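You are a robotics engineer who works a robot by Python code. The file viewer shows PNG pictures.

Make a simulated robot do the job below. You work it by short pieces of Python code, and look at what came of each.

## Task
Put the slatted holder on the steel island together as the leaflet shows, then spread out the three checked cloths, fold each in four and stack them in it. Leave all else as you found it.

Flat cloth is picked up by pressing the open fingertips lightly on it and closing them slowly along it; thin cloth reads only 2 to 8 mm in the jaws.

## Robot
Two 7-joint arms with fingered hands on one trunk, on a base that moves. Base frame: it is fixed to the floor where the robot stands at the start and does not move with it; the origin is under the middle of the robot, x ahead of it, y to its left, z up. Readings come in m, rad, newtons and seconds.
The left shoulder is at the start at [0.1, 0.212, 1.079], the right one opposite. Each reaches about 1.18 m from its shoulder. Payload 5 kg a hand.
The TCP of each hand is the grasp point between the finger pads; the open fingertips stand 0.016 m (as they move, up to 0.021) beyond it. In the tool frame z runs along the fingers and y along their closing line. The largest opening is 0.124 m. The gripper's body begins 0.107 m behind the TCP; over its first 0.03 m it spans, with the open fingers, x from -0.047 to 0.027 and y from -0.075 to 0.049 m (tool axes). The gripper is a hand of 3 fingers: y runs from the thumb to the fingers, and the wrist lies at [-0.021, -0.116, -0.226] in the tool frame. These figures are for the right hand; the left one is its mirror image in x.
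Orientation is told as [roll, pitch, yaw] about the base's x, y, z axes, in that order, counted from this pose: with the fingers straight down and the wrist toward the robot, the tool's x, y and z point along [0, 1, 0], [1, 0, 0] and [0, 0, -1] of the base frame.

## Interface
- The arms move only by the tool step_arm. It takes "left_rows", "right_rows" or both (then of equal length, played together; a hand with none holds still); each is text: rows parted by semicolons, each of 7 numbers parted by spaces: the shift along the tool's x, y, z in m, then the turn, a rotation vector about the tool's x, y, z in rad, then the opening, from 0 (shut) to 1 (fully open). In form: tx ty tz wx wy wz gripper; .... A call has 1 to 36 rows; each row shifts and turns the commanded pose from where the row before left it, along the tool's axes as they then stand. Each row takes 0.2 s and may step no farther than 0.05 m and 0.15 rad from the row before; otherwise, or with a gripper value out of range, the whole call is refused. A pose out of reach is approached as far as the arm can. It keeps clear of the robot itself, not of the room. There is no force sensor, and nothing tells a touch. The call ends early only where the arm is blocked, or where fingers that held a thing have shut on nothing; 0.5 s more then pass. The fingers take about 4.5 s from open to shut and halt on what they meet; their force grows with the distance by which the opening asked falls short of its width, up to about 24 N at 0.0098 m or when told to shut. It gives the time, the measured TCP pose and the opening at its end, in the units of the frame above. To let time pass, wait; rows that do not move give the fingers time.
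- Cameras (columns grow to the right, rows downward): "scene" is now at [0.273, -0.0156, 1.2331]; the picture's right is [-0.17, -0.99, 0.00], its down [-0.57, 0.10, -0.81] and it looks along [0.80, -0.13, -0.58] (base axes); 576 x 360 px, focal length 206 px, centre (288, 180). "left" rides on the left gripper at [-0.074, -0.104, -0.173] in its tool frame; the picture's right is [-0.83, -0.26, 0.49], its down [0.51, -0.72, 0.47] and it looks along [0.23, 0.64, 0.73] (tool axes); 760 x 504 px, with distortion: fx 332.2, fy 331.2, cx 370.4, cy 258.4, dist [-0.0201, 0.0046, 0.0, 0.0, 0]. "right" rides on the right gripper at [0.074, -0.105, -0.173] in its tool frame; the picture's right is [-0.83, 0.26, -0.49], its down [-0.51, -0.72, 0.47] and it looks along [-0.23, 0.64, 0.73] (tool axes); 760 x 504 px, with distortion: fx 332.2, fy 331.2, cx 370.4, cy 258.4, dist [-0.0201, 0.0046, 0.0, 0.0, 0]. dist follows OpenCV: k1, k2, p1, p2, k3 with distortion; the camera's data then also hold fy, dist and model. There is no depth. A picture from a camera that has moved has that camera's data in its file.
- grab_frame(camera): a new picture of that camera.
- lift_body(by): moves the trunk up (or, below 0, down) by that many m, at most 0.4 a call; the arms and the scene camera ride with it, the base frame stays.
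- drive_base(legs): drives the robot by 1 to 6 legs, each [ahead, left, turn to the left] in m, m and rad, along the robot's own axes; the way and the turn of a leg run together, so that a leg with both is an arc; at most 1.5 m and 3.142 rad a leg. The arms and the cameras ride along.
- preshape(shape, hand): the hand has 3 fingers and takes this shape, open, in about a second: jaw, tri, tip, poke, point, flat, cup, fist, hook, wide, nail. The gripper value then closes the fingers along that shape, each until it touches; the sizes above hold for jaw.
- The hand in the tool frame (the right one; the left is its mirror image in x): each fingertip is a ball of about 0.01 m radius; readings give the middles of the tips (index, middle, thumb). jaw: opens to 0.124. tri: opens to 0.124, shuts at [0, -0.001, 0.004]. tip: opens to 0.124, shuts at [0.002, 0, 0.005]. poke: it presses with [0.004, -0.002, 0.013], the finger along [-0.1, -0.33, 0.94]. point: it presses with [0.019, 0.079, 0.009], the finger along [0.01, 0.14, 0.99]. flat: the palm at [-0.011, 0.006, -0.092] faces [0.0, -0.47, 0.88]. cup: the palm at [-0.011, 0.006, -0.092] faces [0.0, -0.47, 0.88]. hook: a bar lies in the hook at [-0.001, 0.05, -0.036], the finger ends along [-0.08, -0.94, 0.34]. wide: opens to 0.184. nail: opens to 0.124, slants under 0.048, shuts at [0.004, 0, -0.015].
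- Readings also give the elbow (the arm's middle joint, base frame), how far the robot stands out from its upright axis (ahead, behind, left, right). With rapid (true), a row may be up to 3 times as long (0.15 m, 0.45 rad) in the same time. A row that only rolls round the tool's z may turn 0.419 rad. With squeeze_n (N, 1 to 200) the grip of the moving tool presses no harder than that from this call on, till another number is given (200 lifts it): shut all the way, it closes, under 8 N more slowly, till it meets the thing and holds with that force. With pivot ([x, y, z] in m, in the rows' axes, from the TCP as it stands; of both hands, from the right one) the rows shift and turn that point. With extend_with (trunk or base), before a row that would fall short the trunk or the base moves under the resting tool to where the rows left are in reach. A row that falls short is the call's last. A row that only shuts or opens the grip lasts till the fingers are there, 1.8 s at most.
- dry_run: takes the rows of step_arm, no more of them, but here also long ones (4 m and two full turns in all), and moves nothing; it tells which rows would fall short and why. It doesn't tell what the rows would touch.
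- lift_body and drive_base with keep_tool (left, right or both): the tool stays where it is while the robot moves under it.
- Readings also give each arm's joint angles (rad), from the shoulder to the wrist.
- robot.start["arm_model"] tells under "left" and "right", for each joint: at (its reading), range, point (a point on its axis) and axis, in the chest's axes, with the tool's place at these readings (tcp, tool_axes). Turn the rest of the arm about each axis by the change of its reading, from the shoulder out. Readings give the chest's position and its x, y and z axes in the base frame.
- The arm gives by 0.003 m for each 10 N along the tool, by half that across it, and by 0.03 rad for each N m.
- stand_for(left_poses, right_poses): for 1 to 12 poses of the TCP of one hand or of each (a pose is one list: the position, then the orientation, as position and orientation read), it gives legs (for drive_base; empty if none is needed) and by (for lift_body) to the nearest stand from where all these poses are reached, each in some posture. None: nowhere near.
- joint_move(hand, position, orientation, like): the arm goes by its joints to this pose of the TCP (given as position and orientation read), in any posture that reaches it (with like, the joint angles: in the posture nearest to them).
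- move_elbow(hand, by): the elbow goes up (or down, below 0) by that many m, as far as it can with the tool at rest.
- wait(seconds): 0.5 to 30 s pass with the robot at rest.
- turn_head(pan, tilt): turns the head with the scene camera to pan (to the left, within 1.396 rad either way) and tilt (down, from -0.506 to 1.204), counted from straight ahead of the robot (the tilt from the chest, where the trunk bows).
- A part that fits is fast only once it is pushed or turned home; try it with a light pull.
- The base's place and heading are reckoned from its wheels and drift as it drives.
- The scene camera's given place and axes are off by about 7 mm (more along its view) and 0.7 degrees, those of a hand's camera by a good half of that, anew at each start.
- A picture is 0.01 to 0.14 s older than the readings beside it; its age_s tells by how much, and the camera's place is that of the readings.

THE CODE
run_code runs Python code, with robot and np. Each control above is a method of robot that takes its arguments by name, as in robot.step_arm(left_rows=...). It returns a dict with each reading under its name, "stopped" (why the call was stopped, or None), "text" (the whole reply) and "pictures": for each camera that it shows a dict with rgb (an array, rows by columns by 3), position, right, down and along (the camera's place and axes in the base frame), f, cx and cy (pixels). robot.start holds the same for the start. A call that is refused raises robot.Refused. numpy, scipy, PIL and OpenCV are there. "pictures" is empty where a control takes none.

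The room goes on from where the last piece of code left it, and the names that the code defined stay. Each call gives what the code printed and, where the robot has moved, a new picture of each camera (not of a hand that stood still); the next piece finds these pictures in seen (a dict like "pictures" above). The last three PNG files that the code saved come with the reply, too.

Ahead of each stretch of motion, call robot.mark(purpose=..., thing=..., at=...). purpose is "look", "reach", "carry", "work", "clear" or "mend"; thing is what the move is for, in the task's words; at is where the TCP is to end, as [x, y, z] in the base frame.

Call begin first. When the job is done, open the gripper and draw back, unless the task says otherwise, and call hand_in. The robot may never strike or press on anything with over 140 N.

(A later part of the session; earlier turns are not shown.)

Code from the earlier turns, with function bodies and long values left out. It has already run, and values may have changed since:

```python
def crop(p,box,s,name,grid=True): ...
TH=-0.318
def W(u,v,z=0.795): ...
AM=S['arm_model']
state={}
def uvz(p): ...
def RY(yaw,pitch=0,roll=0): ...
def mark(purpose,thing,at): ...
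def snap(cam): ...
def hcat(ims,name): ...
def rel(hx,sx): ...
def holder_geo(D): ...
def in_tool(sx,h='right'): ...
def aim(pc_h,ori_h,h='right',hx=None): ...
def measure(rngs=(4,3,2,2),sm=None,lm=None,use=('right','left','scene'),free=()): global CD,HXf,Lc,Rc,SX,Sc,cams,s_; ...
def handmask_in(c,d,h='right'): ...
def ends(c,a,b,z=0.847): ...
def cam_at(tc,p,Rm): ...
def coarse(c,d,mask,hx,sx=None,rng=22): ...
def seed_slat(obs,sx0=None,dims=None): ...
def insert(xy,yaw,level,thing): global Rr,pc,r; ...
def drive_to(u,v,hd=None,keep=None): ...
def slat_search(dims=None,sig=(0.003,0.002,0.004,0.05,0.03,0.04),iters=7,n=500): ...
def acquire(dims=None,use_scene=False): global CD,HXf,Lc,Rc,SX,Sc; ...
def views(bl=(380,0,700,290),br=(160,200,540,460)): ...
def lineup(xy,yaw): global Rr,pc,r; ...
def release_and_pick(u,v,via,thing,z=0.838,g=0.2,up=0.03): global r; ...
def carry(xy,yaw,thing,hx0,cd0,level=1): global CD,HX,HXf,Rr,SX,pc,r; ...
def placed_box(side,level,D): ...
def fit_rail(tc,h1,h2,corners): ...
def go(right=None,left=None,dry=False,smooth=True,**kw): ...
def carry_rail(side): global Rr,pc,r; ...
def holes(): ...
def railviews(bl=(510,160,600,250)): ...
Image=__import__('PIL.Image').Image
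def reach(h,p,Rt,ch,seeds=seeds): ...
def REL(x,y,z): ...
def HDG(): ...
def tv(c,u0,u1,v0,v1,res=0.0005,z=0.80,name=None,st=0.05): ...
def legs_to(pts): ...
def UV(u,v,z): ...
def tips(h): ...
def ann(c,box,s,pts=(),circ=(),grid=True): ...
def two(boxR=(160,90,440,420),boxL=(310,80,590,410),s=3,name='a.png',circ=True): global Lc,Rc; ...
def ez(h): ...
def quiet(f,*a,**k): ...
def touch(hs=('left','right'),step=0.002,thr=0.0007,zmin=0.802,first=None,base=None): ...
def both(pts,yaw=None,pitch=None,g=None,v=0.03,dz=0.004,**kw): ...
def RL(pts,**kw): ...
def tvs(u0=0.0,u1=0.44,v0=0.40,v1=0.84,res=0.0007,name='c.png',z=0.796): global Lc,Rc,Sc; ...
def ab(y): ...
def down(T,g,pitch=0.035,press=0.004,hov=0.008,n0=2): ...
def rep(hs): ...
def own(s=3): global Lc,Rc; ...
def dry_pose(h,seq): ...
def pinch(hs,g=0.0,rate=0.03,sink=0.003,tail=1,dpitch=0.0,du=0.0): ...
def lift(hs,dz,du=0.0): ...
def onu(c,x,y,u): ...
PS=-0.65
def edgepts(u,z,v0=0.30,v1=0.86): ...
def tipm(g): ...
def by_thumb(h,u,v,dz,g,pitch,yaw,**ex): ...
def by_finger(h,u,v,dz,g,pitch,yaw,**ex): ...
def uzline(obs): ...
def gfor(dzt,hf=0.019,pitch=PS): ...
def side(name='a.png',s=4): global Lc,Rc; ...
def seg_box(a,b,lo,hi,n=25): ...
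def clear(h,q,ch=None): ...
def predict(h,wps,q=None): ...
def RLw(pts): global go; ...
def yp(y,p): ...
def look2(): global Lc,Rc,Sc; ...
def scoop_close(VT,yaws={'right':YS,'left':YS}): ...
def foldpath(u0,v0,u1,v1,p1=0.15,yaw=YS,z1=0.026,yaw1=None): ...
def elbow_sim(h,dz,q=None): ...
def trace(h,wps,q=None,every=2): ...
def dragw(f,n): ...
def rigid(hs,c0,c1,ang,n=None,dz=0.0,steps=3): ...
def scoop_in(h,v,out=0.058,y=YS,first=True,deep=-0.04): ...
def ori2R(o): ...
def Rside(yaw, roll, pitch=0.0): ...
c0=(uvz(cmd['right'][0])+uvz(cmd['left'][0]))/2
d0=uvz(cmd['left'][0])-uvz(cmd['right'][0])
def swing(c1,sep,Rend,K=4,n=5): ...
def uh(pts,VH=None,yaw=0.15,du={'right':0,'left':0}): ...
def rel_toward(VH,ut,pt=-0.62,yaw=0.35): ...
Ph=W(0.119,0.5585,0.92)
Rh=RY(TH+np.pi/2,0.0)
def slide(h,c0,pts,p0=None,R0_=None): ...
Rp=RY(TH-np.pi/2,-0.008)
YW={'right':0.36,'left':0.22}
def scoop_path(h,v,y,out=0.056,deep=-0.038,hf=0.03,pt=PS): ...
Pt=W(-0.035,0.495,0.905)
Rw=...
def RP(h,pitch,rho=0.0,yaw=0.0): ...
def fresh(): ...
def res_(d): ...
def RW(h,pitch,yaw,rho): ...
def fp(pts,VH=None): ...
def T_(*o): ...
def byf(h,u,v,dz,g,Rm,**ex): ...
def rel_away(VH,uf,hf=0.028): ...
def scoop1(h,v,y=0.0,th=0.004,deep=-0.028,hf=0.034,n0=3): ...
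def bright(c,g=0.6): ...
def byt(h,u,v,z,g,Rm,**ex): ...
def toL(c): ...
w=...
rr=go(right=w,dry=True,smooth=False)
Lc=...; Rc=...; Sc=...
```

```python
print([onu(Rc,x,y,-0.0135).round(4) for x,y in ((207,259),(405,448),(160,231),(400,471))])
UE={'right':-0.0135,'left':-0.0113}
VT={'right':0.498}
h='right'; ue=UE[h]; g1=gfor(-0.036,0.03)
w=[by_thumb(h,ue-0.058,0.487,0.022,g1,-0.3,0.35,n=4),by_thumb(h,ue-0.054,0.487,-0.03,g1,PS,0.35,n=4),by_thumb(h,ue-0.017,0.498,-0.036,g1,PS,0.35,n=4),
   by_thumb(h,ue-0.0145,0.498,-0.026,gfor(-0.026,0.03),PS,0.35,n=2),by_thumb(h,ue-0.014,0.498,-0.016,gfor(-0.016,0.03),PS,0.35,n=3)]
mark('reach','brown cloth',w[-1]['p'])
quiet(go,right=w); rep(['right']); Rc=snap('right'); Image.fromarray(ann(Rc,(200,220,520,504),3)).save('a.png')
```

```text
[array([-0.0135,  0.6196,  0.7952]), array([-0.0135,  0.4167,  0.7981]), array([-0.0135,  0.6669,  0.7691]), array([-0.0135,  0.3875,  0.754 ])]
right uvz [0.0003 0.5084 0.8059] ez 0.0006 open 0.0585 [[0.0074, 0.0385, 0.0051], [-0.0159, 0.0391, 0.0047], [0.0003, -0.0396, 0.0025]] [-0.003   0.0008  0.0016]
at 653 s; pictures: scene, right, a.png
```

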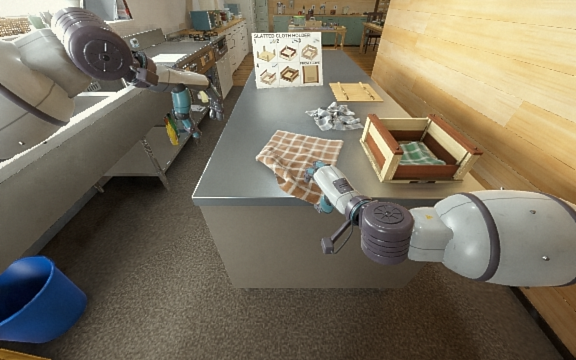

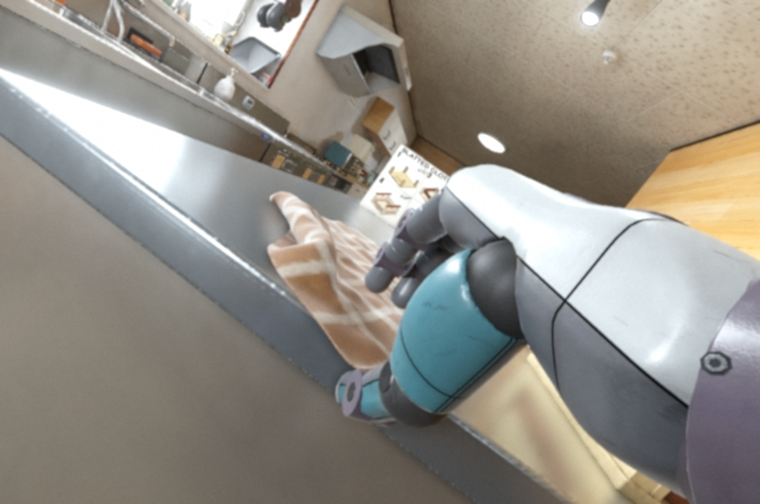

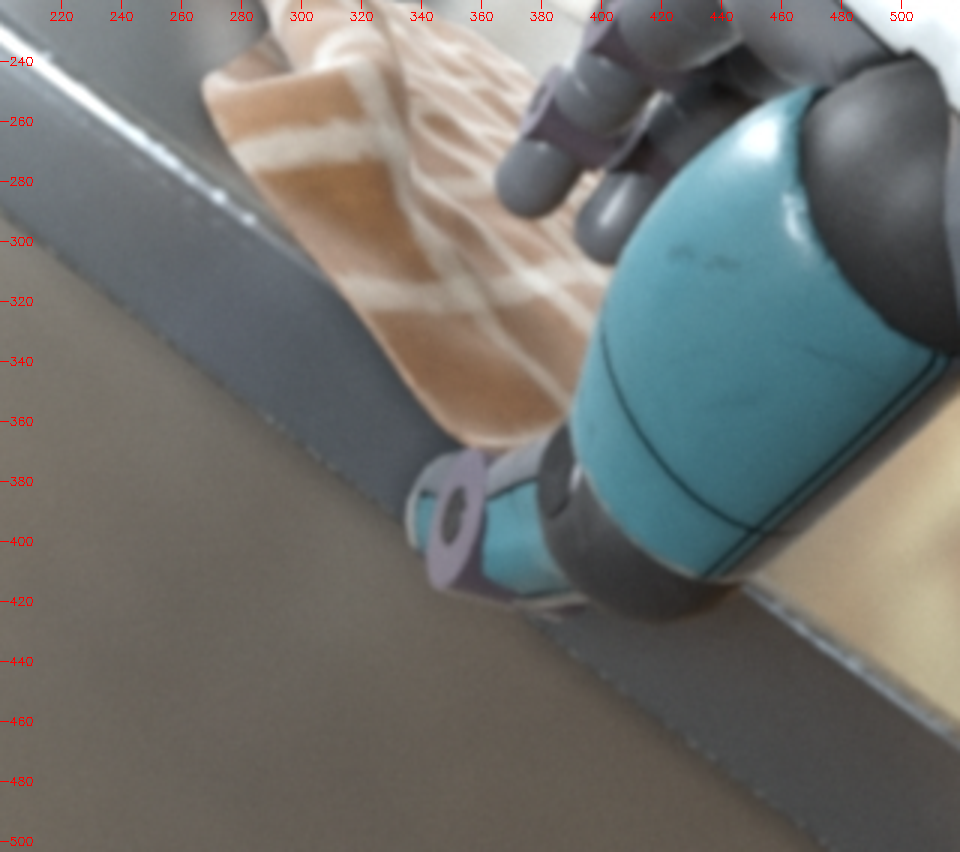

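```python
print([onu(Rc,x,y,-0.0135).round(4) for x,y in ((272,285),(485,442),(300,366),(440,476))])
w=scoop_close(VT)
quiet(go,smooth=False,**w); rep(VT); Rc=snap('right'); Image.fromarray(ann(Rc,(200,180,520,464),3)).save('a.png')
print(Ph,Rh,Rp,Pt,Rw,YW,c0,d0)
```

```text
[array([-0.0135,  0.5755,  0.7936]), array([-0.0135,  0.4188,  0.7939]), array([-0.0135,  0.5324,  0.7609]), array([-0.0135,  0.4252,  0.759 ])]
right uvz [-0.0201  0.4996  0.8072] ez 0.0002 open 0.0054 [[0.0092, 0.0095, 0.0043], [-0.0155, 0.0072, 0.0031], [0.0011, -0.0081, 0.0009]] [-0.003  -0.0045 -0.0008]
[0.9227 0.2903 0.92  ] [[-0.9499  0.3127  0.    ]
 [ 0.3127  0.9499  0.    ]
 [ 0.      0.     -1.    ]] [[ 0.9499 -0.3127 -0.0025]
 [-0.3127 -0.9498 -0.0076]
 [-0.      0.008  -1.    ]] [0.7565 0.2781 0.905 ] [[-0.5498  0.7331  0.4003]
 [ 0.8353  0.4825  0.2635]
 [ 0.0001  0.4794 -0.8777]] {'right': 0.36, 'left': 0.22} [0.064  0.62   1.1545] [0.012 0.04  0.221]
at 657 s; pictures: scene, right, a.png
```

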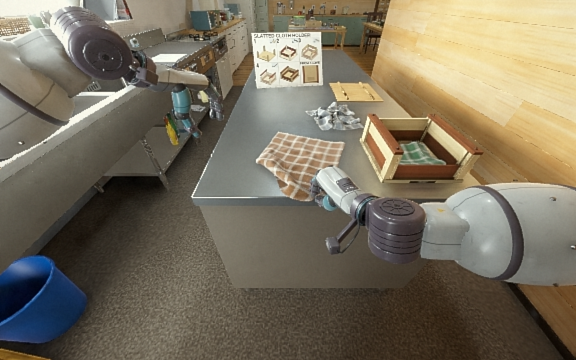

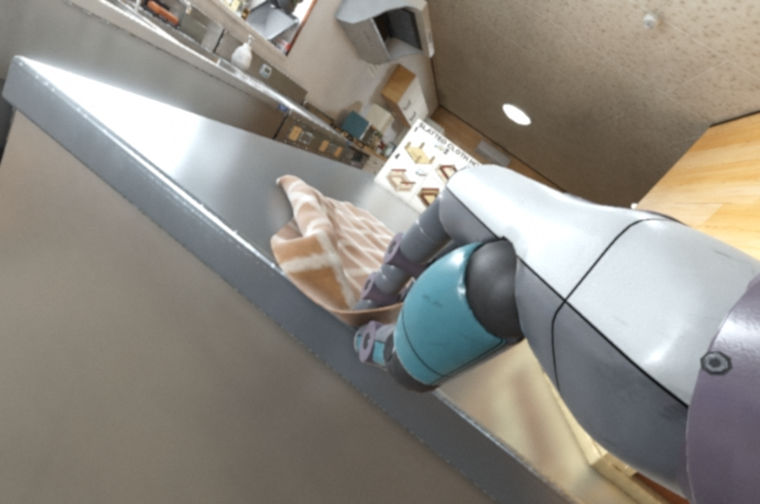

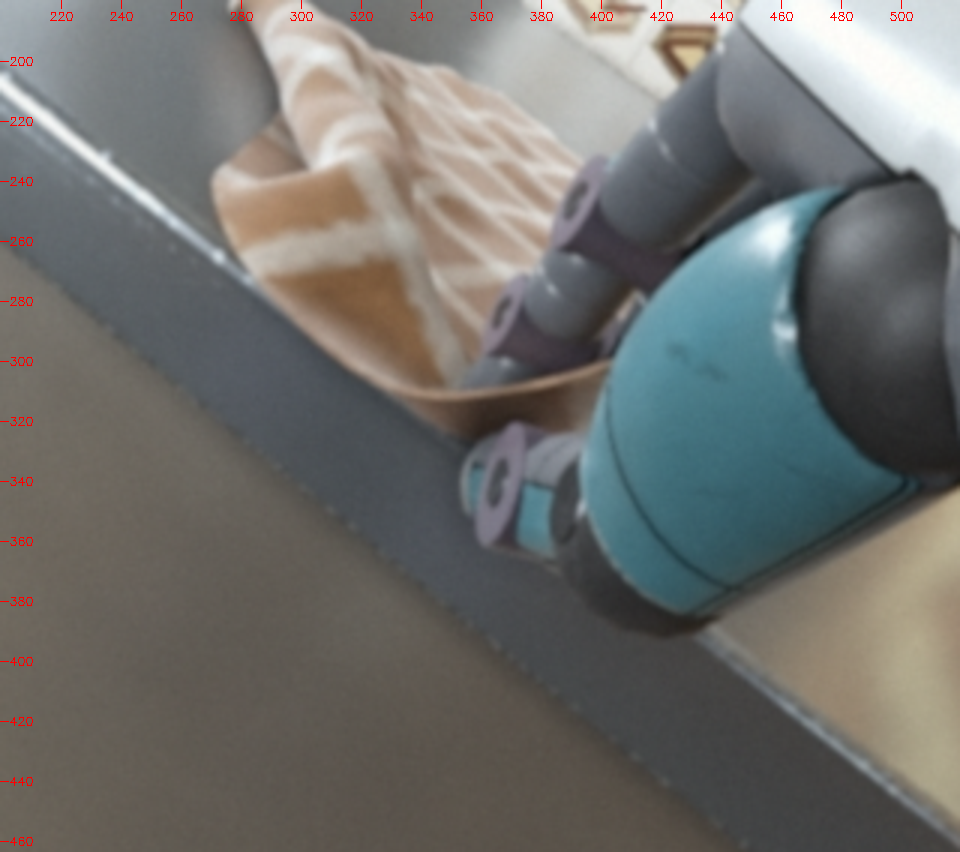

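```python
wR=[dict(p=W(-0.012,0.50,0.84),n=3),dict(p=W(0.04,0.52,1.0),R=RY(TH+0.25,-0.5),n=7),dict(p=W(0.085,0.54,1.19),R=RY(TH+0.15,-0.45),n=8),dict(p=W(0.09,0.54,1.22),n=3)]
wL=[dict(n=4),dict(p=W(0.07,0.76,0.985),R=Rside(0,-1.45),g=0.32,n=17)]
rr=go(right=wR,left=wL,dry=True); predict('left',wL); predict('right',wR)
if 'every row' in rr['text']:
    mark('work','brown cloth',wR[-1]['p'])
    quiet(go,right=wR,left=wL); rep(['right','left'])
    Rc,Lc,Sc=snap('right'),snap('left'),snap('scene')
    crop(Sc,(200,0,400,220),5,'a.png')
```

```text
21 every row is in reach
left pred clear holder/table [0.571 0.154] end elbow [-0.4215  1.2128  0.9288] q [ 1.3663  1.1311 -0.7182  1.9247  2.1503 -0.3968  0.6428] e 0.0001
right pred clear holder/table [0.192 0.153] end elbow [-0.2476  0.0834  1.2619] q [ 2.695   0.7072 -1.4961  1.9461  1.0668 -1.3189  1.1814] e 0.0000
right uvz [0.0891 0.5396 1.2198] ez -0.0002 open 0.0 [[0.0107, 0.0054, 0.005], [-0.0156, 0.0051, 0.0038], [-0.0007, -0.0071, 0.0015]] [-0.002  0.002 -0.   ]
left uvz [0.0694 0.7601 0.9847] ez -0.0003 open 0.0397 [[-0.0094, 0.03, 0.0055], [0.0163, 0.0292, 0.0051], [0.0, -0.0305, 0.0039]] [-0.    -0.004 -0.   ]
at 664 s; pictures: scene, right, left, a.png
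```

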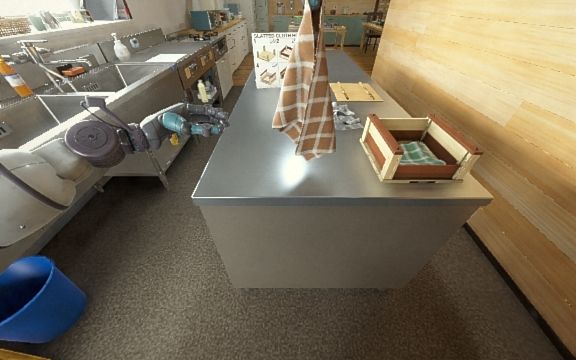

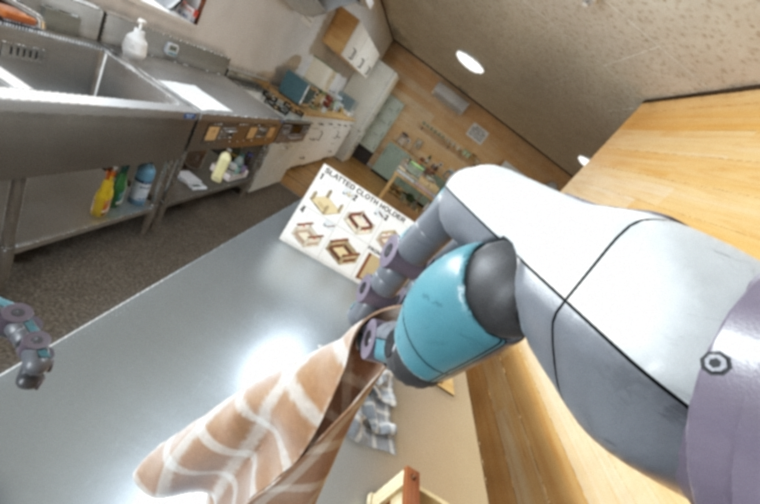

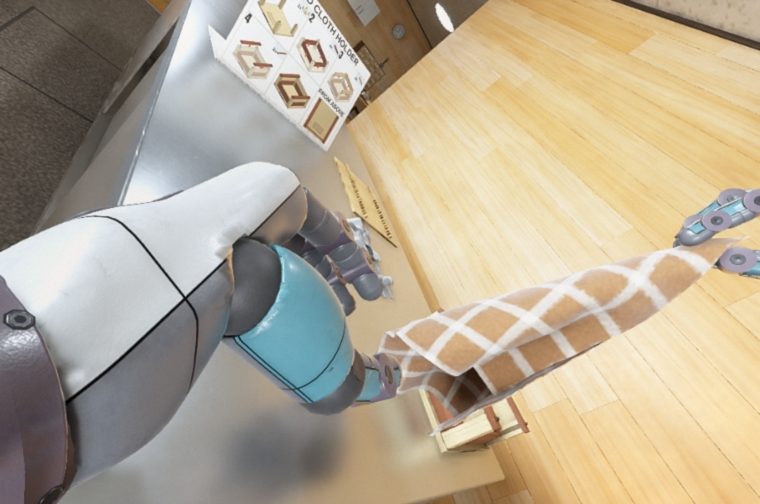

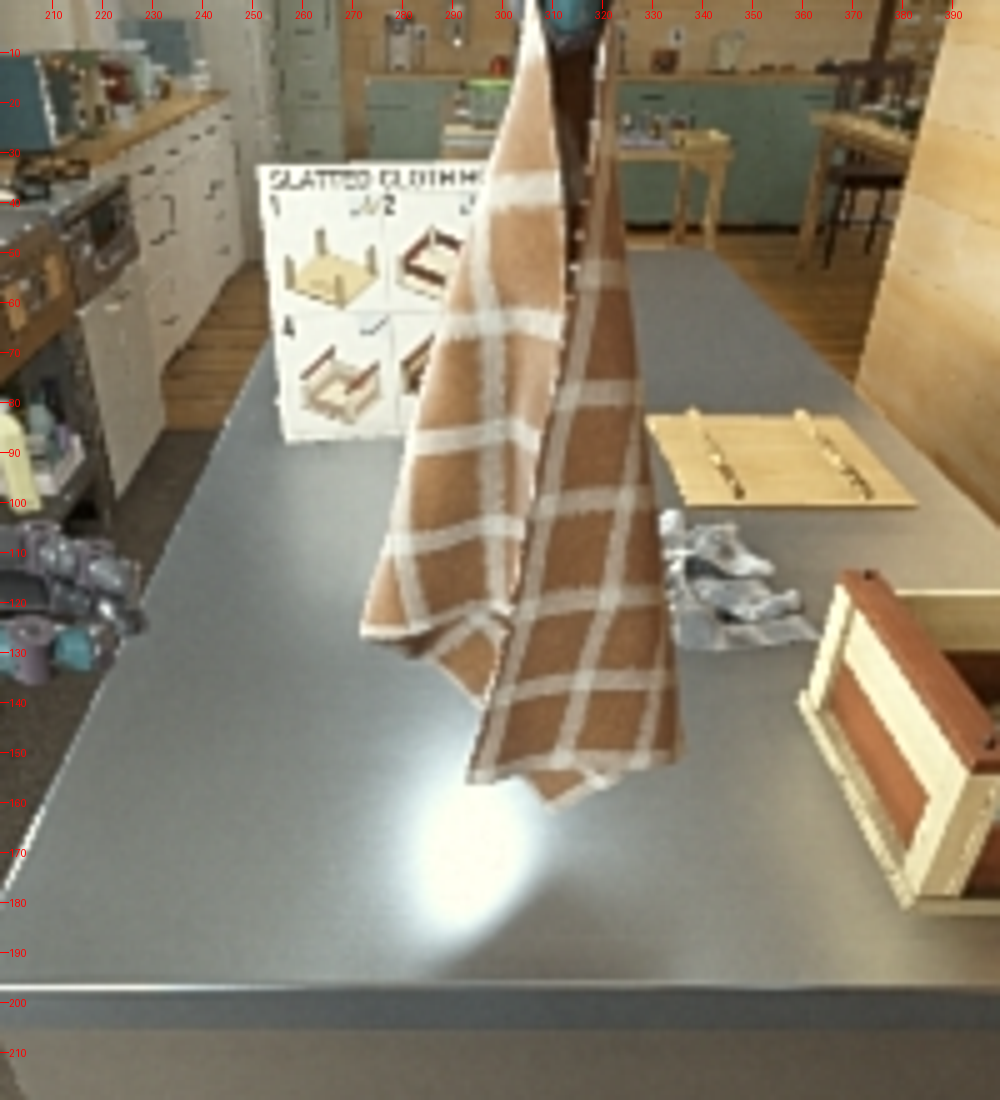

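```python
hcat([ann(Lc,(360,270,600,450),6)],'a.png')
hcat([ann(Rc,(120,300,400,504),4)],'b.png')
crop(Sc,(260,80,345,170),10,'c.png')
```

```text
at 664 s; pictures: a.png, b.png, c.png
```

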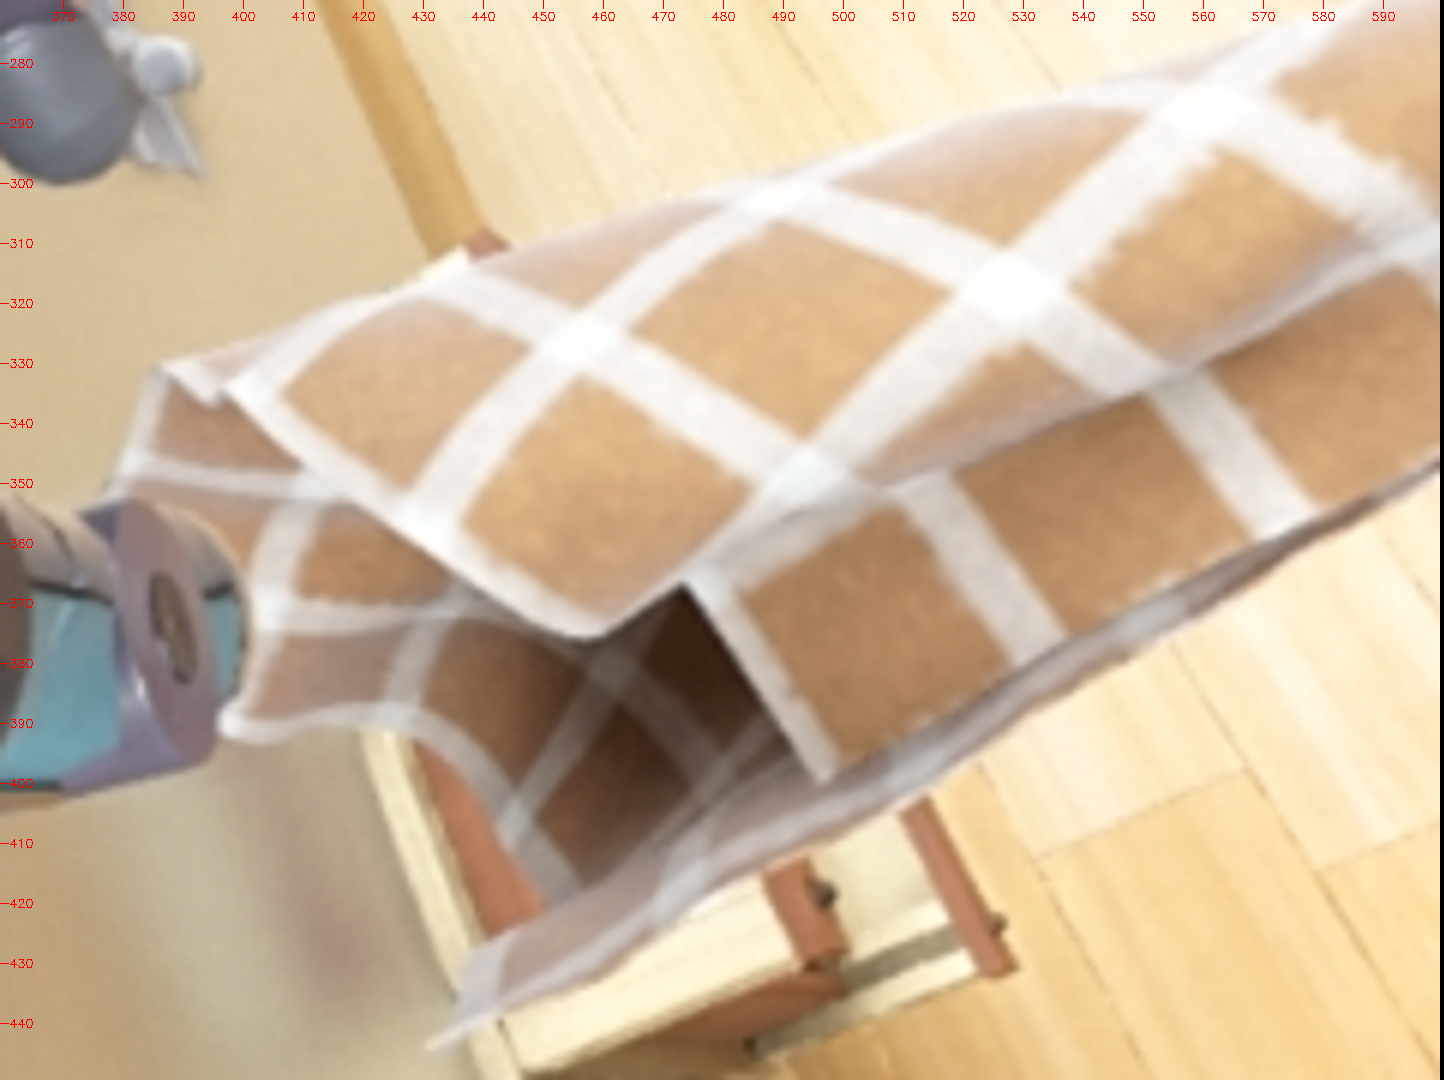

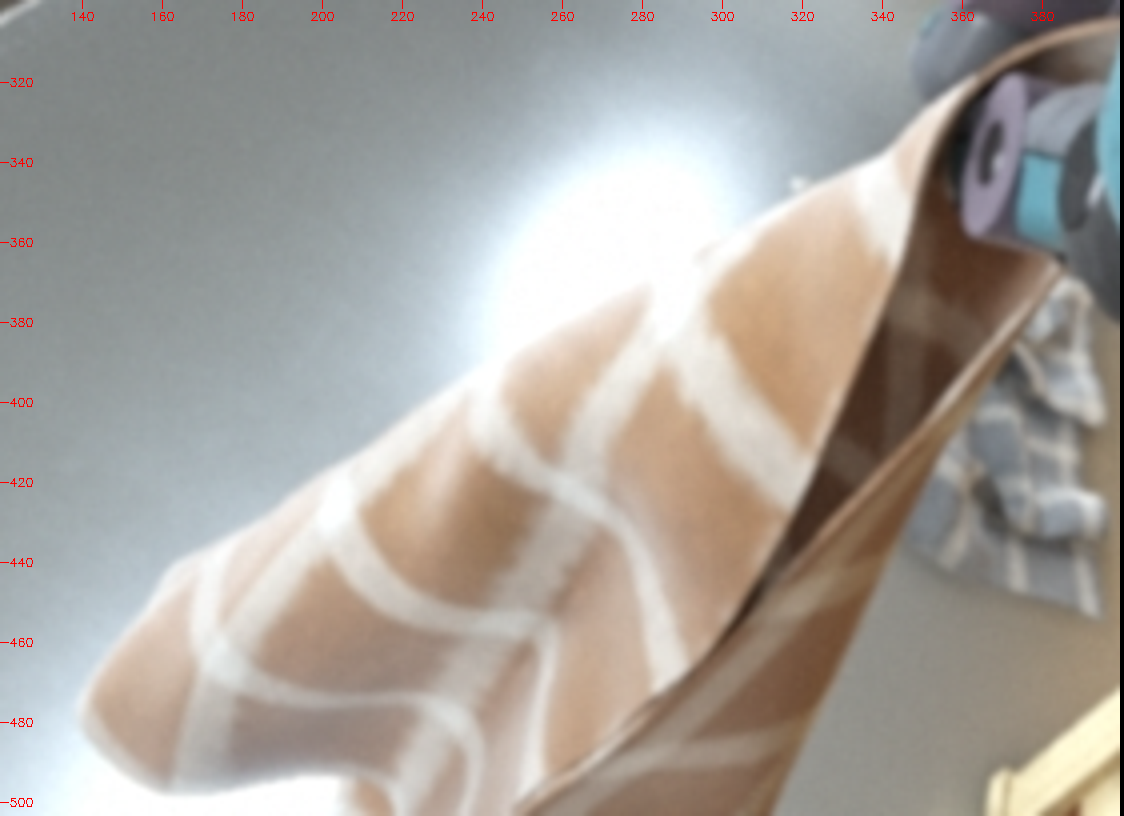

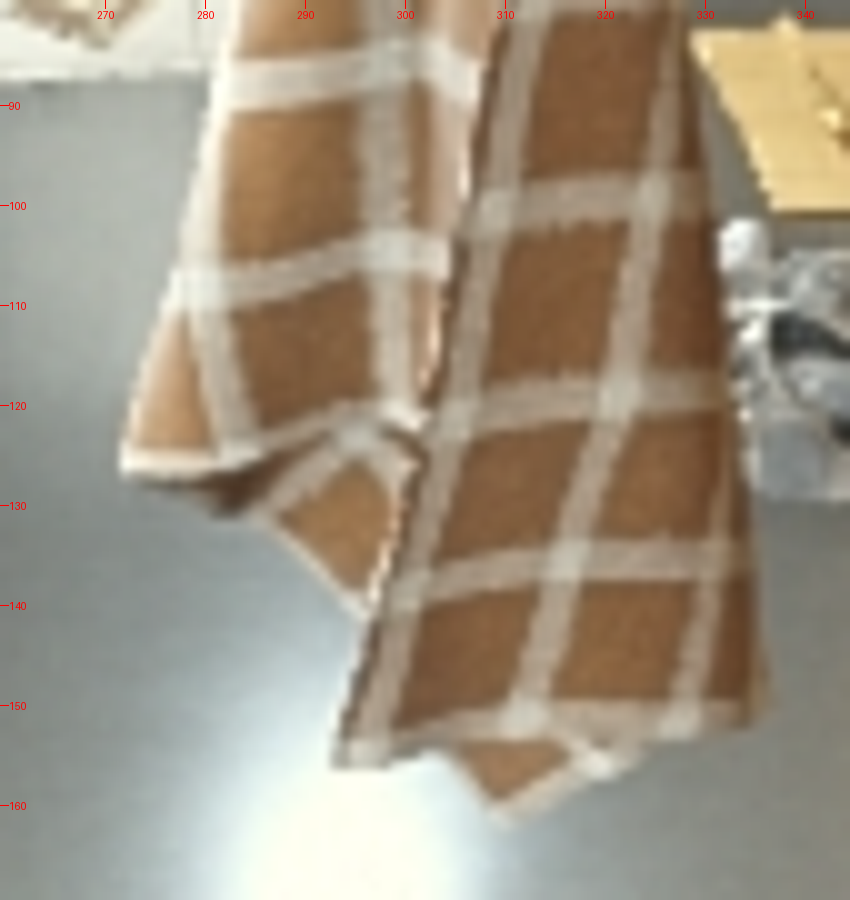

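```python
P_={'NL':((497,400),(302.5,123)),'stripe1':((476,366),(298.5,120.5)),'outer bend':((457,376),(272,126)),'FR':((431,444),(293,156)),'FRhem x1':((472,420),(298,139)),'FRhem x2':((510,398),(302,122)),'NLhem x1':((533,378),(304,104)),'cross11':((512,352),(298,104)),'FR bottom s2':((457,419),(312,152)),'FR bottom s3':((445,407),(328,152)),'FR bend':((398,390),(336,150))}
for k,(a,b) in P_.items(): print(k,T_((Lc,*a),(Sc,*b)))
print(uvz(Lc['position']),uvz(Sc['position']))
```

```text
NL (array([0.0454, 0.5453, 0.9928]), [0.0046, 0.0046])
stripe1 (array([0.0816, 0.553 , 0.9869]), [0.0004, 0.0004])
outer bend (array([0.06  , 0.6204, 0.9829]), [0.0003, 0.0003])
FR (array([0.0288, 0.5671, 0.9114]), [0.0012, 0.0012])
FRhem x1 (array([0.0351, 0.5551, 0.9588]), [0.001, 0.001])
FRhem x2 (array([0.04  , 0.5466, 1.0024]), [0.0006, 0.0006])
NLhem x1 (array([0.0498, 0.5434, 1.0366]), [0.0055, 0.0055])
cross11 (array([0.0768, 0.5559, 1.03  ]), [0.0019, 0.0019])
FR bottom s2 (array([0.0467, 0.5144, 0.9218]), [0.0069, 0.0069])
FR bottom s3 (array([0.0785, 0.4647, 0.8969]), [0.0036, 0.0036])
FR bend (array([0.1512, 0.4255, 0.8343]), [0.0157, 0.0157])
[-0.0352  0.9235  1.079 ] [-0.4201  0.5783  1.2231]
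at 664 s; pictures: none, as the robot has not moved
```

```python
wR=[dict(p=W(0.09,0.53,1.22),R=RP('right',-0.1,0.7,-0.25),n=9),dict(n=2)]
rr=go(right=wR,dry=True); predict('right',wR)
if 'every row' in rr['text']:
    quiet(go,right=wR); rep(['right'])
    Rc,Lc,Sc=snap('right'),snap('left'),snap('scene')
    hcat([ann(Lc,(360,200,760,480),3),ann(Sc,(230,0,370,168),5)],'a.png')
```

```text
11 every row is in reach
right pred clear holder/table [0.325 0.381] end elbow [-0.2522  0.0416  1.185 ] q [ 2.4843  0.8171 -1.2704  1.9155  1.2588 -1.2323  1.6448] e 0.0000
right uvz [0.0895 0.5302 1.2205] ez 0.0005 open 0.0 [[0.0107, 0.0054, 0.005], [-0.0157, 0.0055, 0.0037], [-0.0019, -0.006, 0.0019]] [ 0.0027  0.0003 -0.0016]
at 669 s; pictures: scene, right, a.png
```

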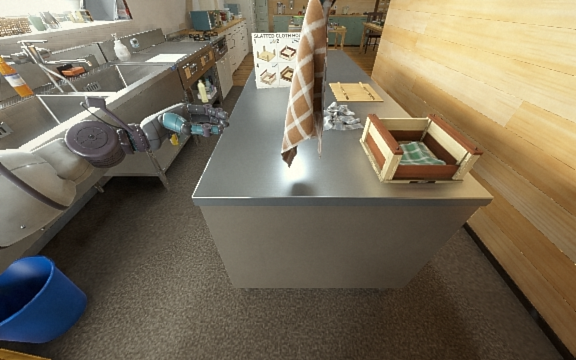

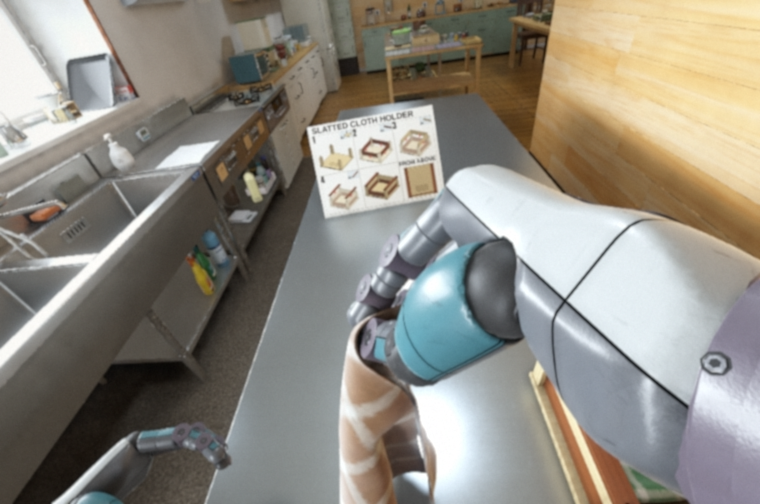

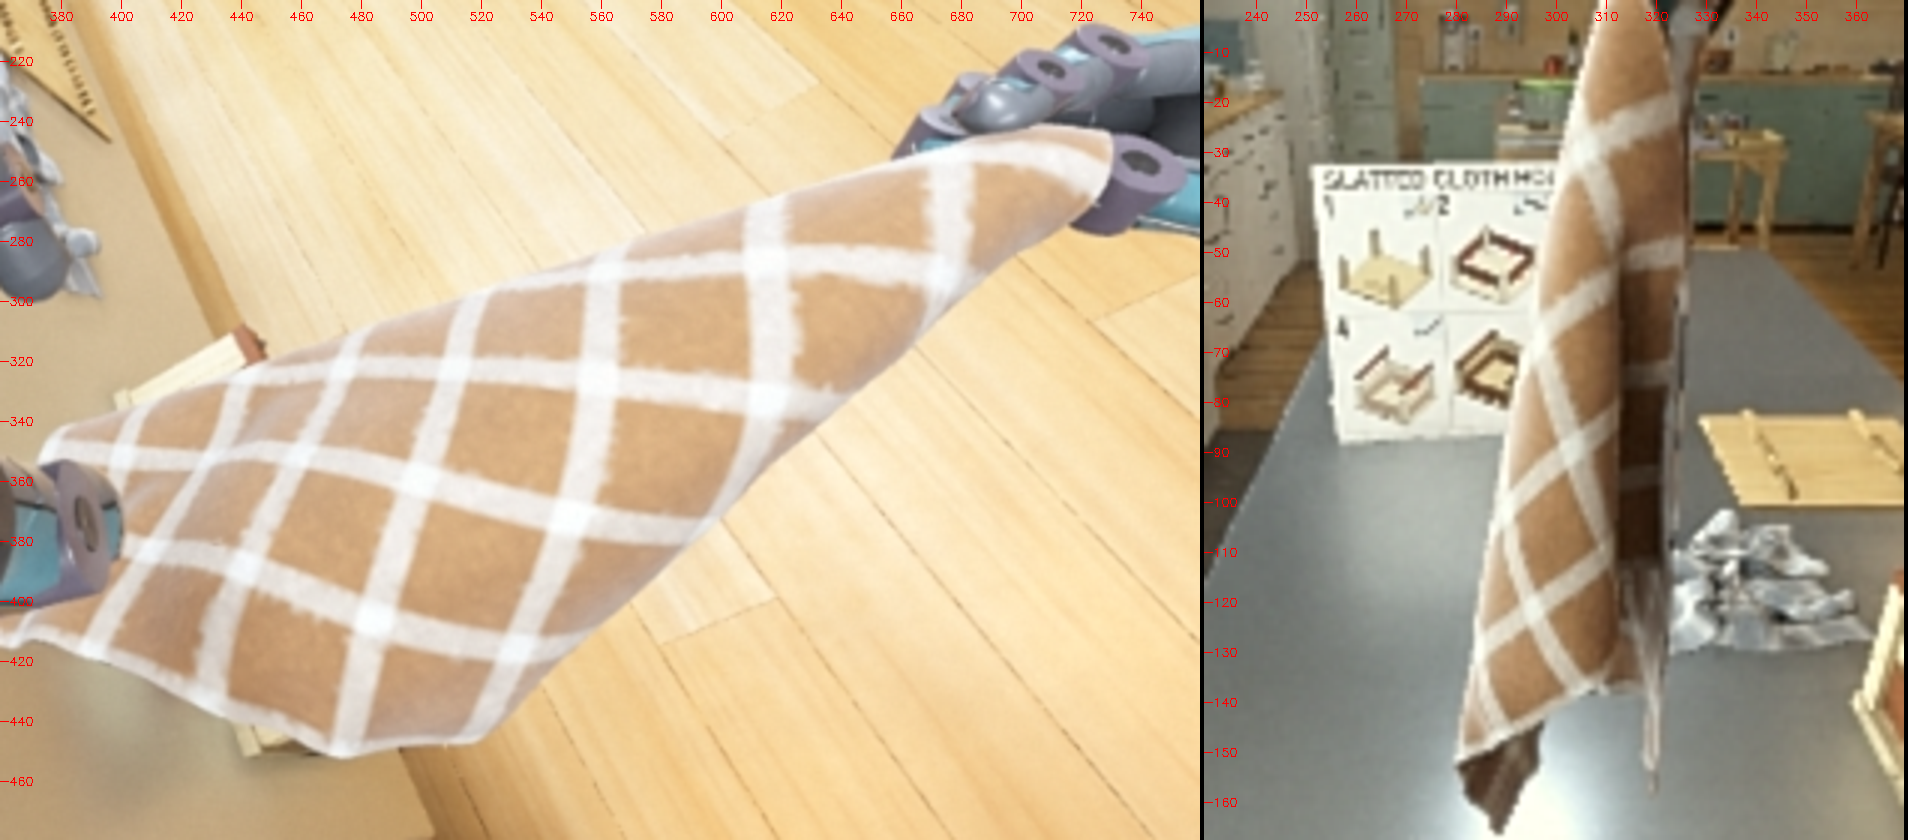

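```python
for yw,pt,rho,u_,v_ in ((-0.5,0.15,-0.5,0.14,0.56),(-0.3,0.1,-0.6,0.14,0.56),(-0.7,0.1,-0.5,0.16,0.56)):
    wR=[dict(p=W(0.11,0.54,1.22),R=RP('right',0.25,0.2,-0.3),n=5),dict(p=W(u_,v_,1.22),R=RP('right',pt,rho,yw),n=7),dict(n=2)]
    go(right=wR,dry=True); predict('right',wR)
for yw in (0.5,0.9,1.3):
    wL=[dict(p=W(0.05,0.65,1.0),R=Rside(yw,-1.45),n=10)]
    go(left=wL,dry=True); predict('left',wL)
print(AM['right']['range'])
```

```text
15 every row is in reach
right pred clear holder/table [0.33  0.389] end elbow [-0.1918  0.3679  1.3476] q [ 2.8228  0.0714 -1.8545  0.9705  1.5468 -1.9867  0.9668] e 0.0001
15 every row is in reach
right pred clear holder/table [0.33  0.389] end elbow [-0.1827  0.3501  1.3331] q [ 2.7787  0.1104 -1.7382  1.0925  1.3484 -1.9861  0.8155] e 0.0000
15 every row is in reach
right pred clear holder/table [0.33  0.389] end elbow [-0.1974  0.4224  1.35  ] q [ 2.8479 -0.0485 -2.0632  0.7745  1.6784 -1.9867  1.0281] e 0.0001
10 every row is in reach
left pred clear holder/table [0.453 0.148] end elbow [-0.3807  1.1139  0.7943] q [ 1.188   0.7811 -0.5493  2.3151  0.2716 -0.872   2.2239] e 0.0000
10 every row is in reach
left pred clear holder/table [0.4   0.149] end elbow [-0.3494  1.0108  0.7281] q [ 1.1713  0.521  -0.6104  2.385  -0.2116 -1.3541  2.2919] e 0.0001
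11 every row is in reach
left pred clear holder/table [0.327 0.149] end elbow [-0.3112  0.906   0.7068] q [ 1.2251  0.2943 -0.7485  2.3028 -0.6751 -1.7207  2.2803] e 0.0000
[[-1.15192, 2.96706], [-0.40143, 2.56563], [-2.56563, 2.56563], [0.03491, 2.51327], [-2.86234, 2.86234], [-2.00713, 2.00713], [-3.00197, 3.00197]]
at 670 s; pictures: scene
```

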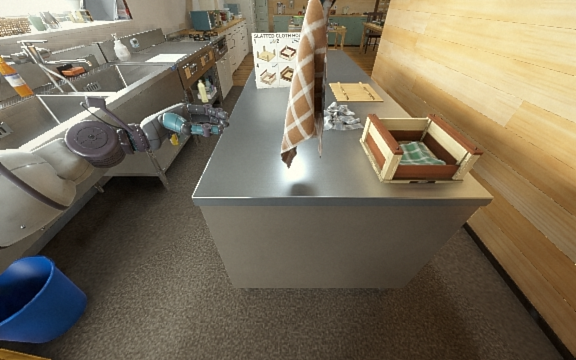

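```python
wR=[dict(p=W(0.10,0.525,1.22),R=RP('right',0.22,0.2,-0.15),n=5),dict(p=W(0.11,0.52,1.22),R=RP('right',0.05,-0.42,-0.2),n=7),dict(n=2)]
rr=go(right=wR,dry=True); predict('right',wR)
if 'every row' in rr['text']:
    quiet(go,right=wR); rep(['right']); print(state['right_joint angles'])
    Rc,Lc,Sc=snap('right'),snap('left'),snap('scene')
    hcat([ann(Lc,(360,200,760,480),3),ann(Sc,(230,0,370,168),5)],'a.png')
```

```text
15 every row is in reach
right pred clear holder/table [0.33  0.389] end elbow [-0.1962  0.2436  1.3249] q [ 2.7703  0.3365 -1.6152  1.3982  1.3453 -1.9113  0.946 ] e 0.0000
right uvz [0.1093 0.5189 1.2201] ez 0.0001 open 0.0 [[0.0107, 0.0054, 0.005], [-0.0164, 0.0044, 0.0028], [-0.0002, -0.0052, 0.0021]] [0.0008 0.0031 0.0018]
[2.763, 0.339, -1.604, 1.4, 1.339, -1.918, 0.948]
at 674 s; pictures: scene, right, a.png
```

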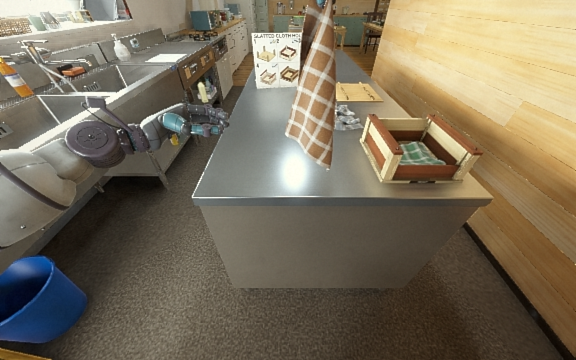

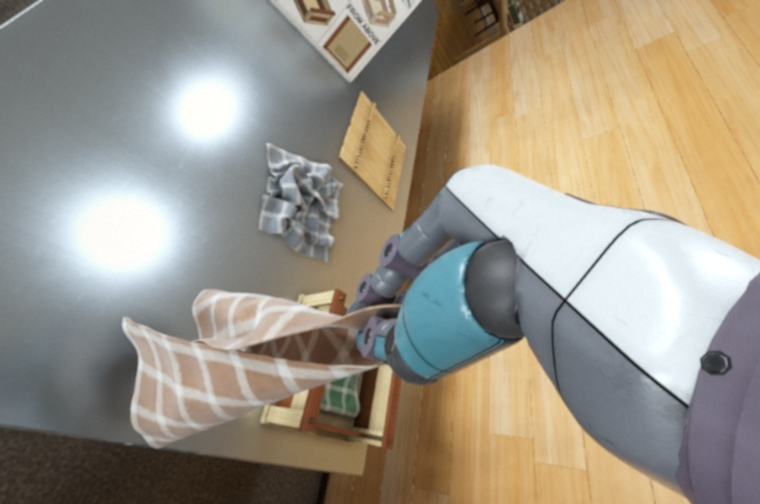

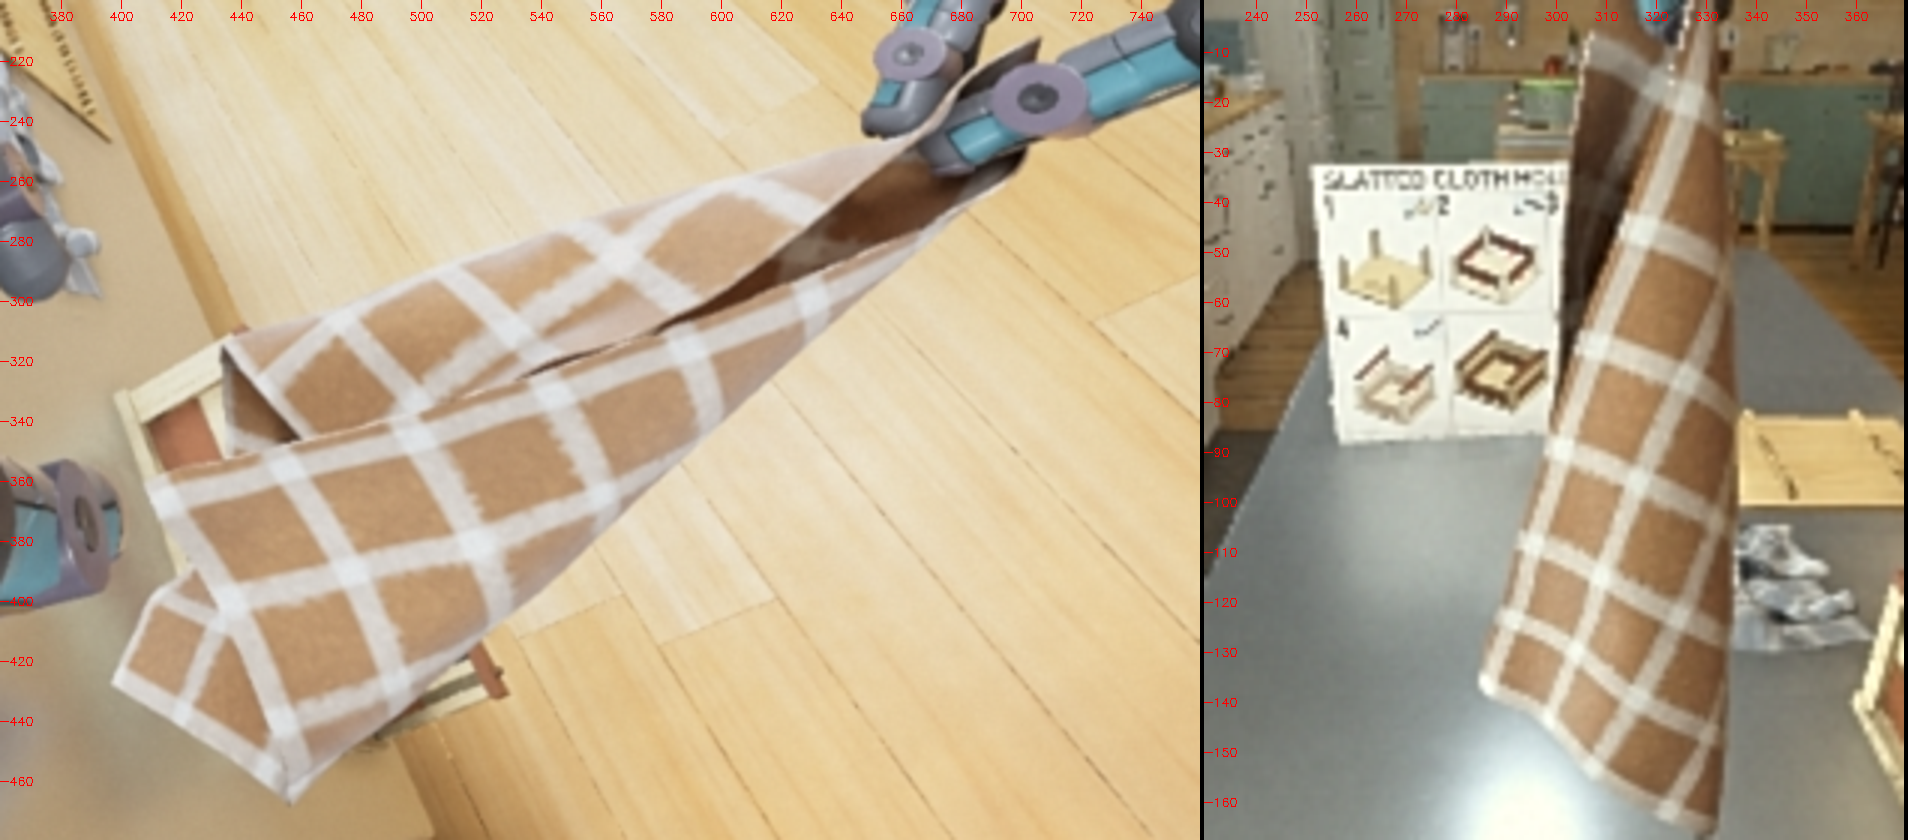

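```python
TRt=tips('right')
hcat([ann(Lc,(420,200,720,380),6,(),TRt)],'a.png')
hcat([ann(Rc,(110,270,400,460),6)],'b.png')
Image.fromarray(ann(Sc,(275,0,345,110),9,(),TRt)).save('c.png')
print(uvz(Rc['position']))
```

```text
[0.0412 0.6734 1.3545]
at 674 s; pictures: a.png, b.png, c.png
```

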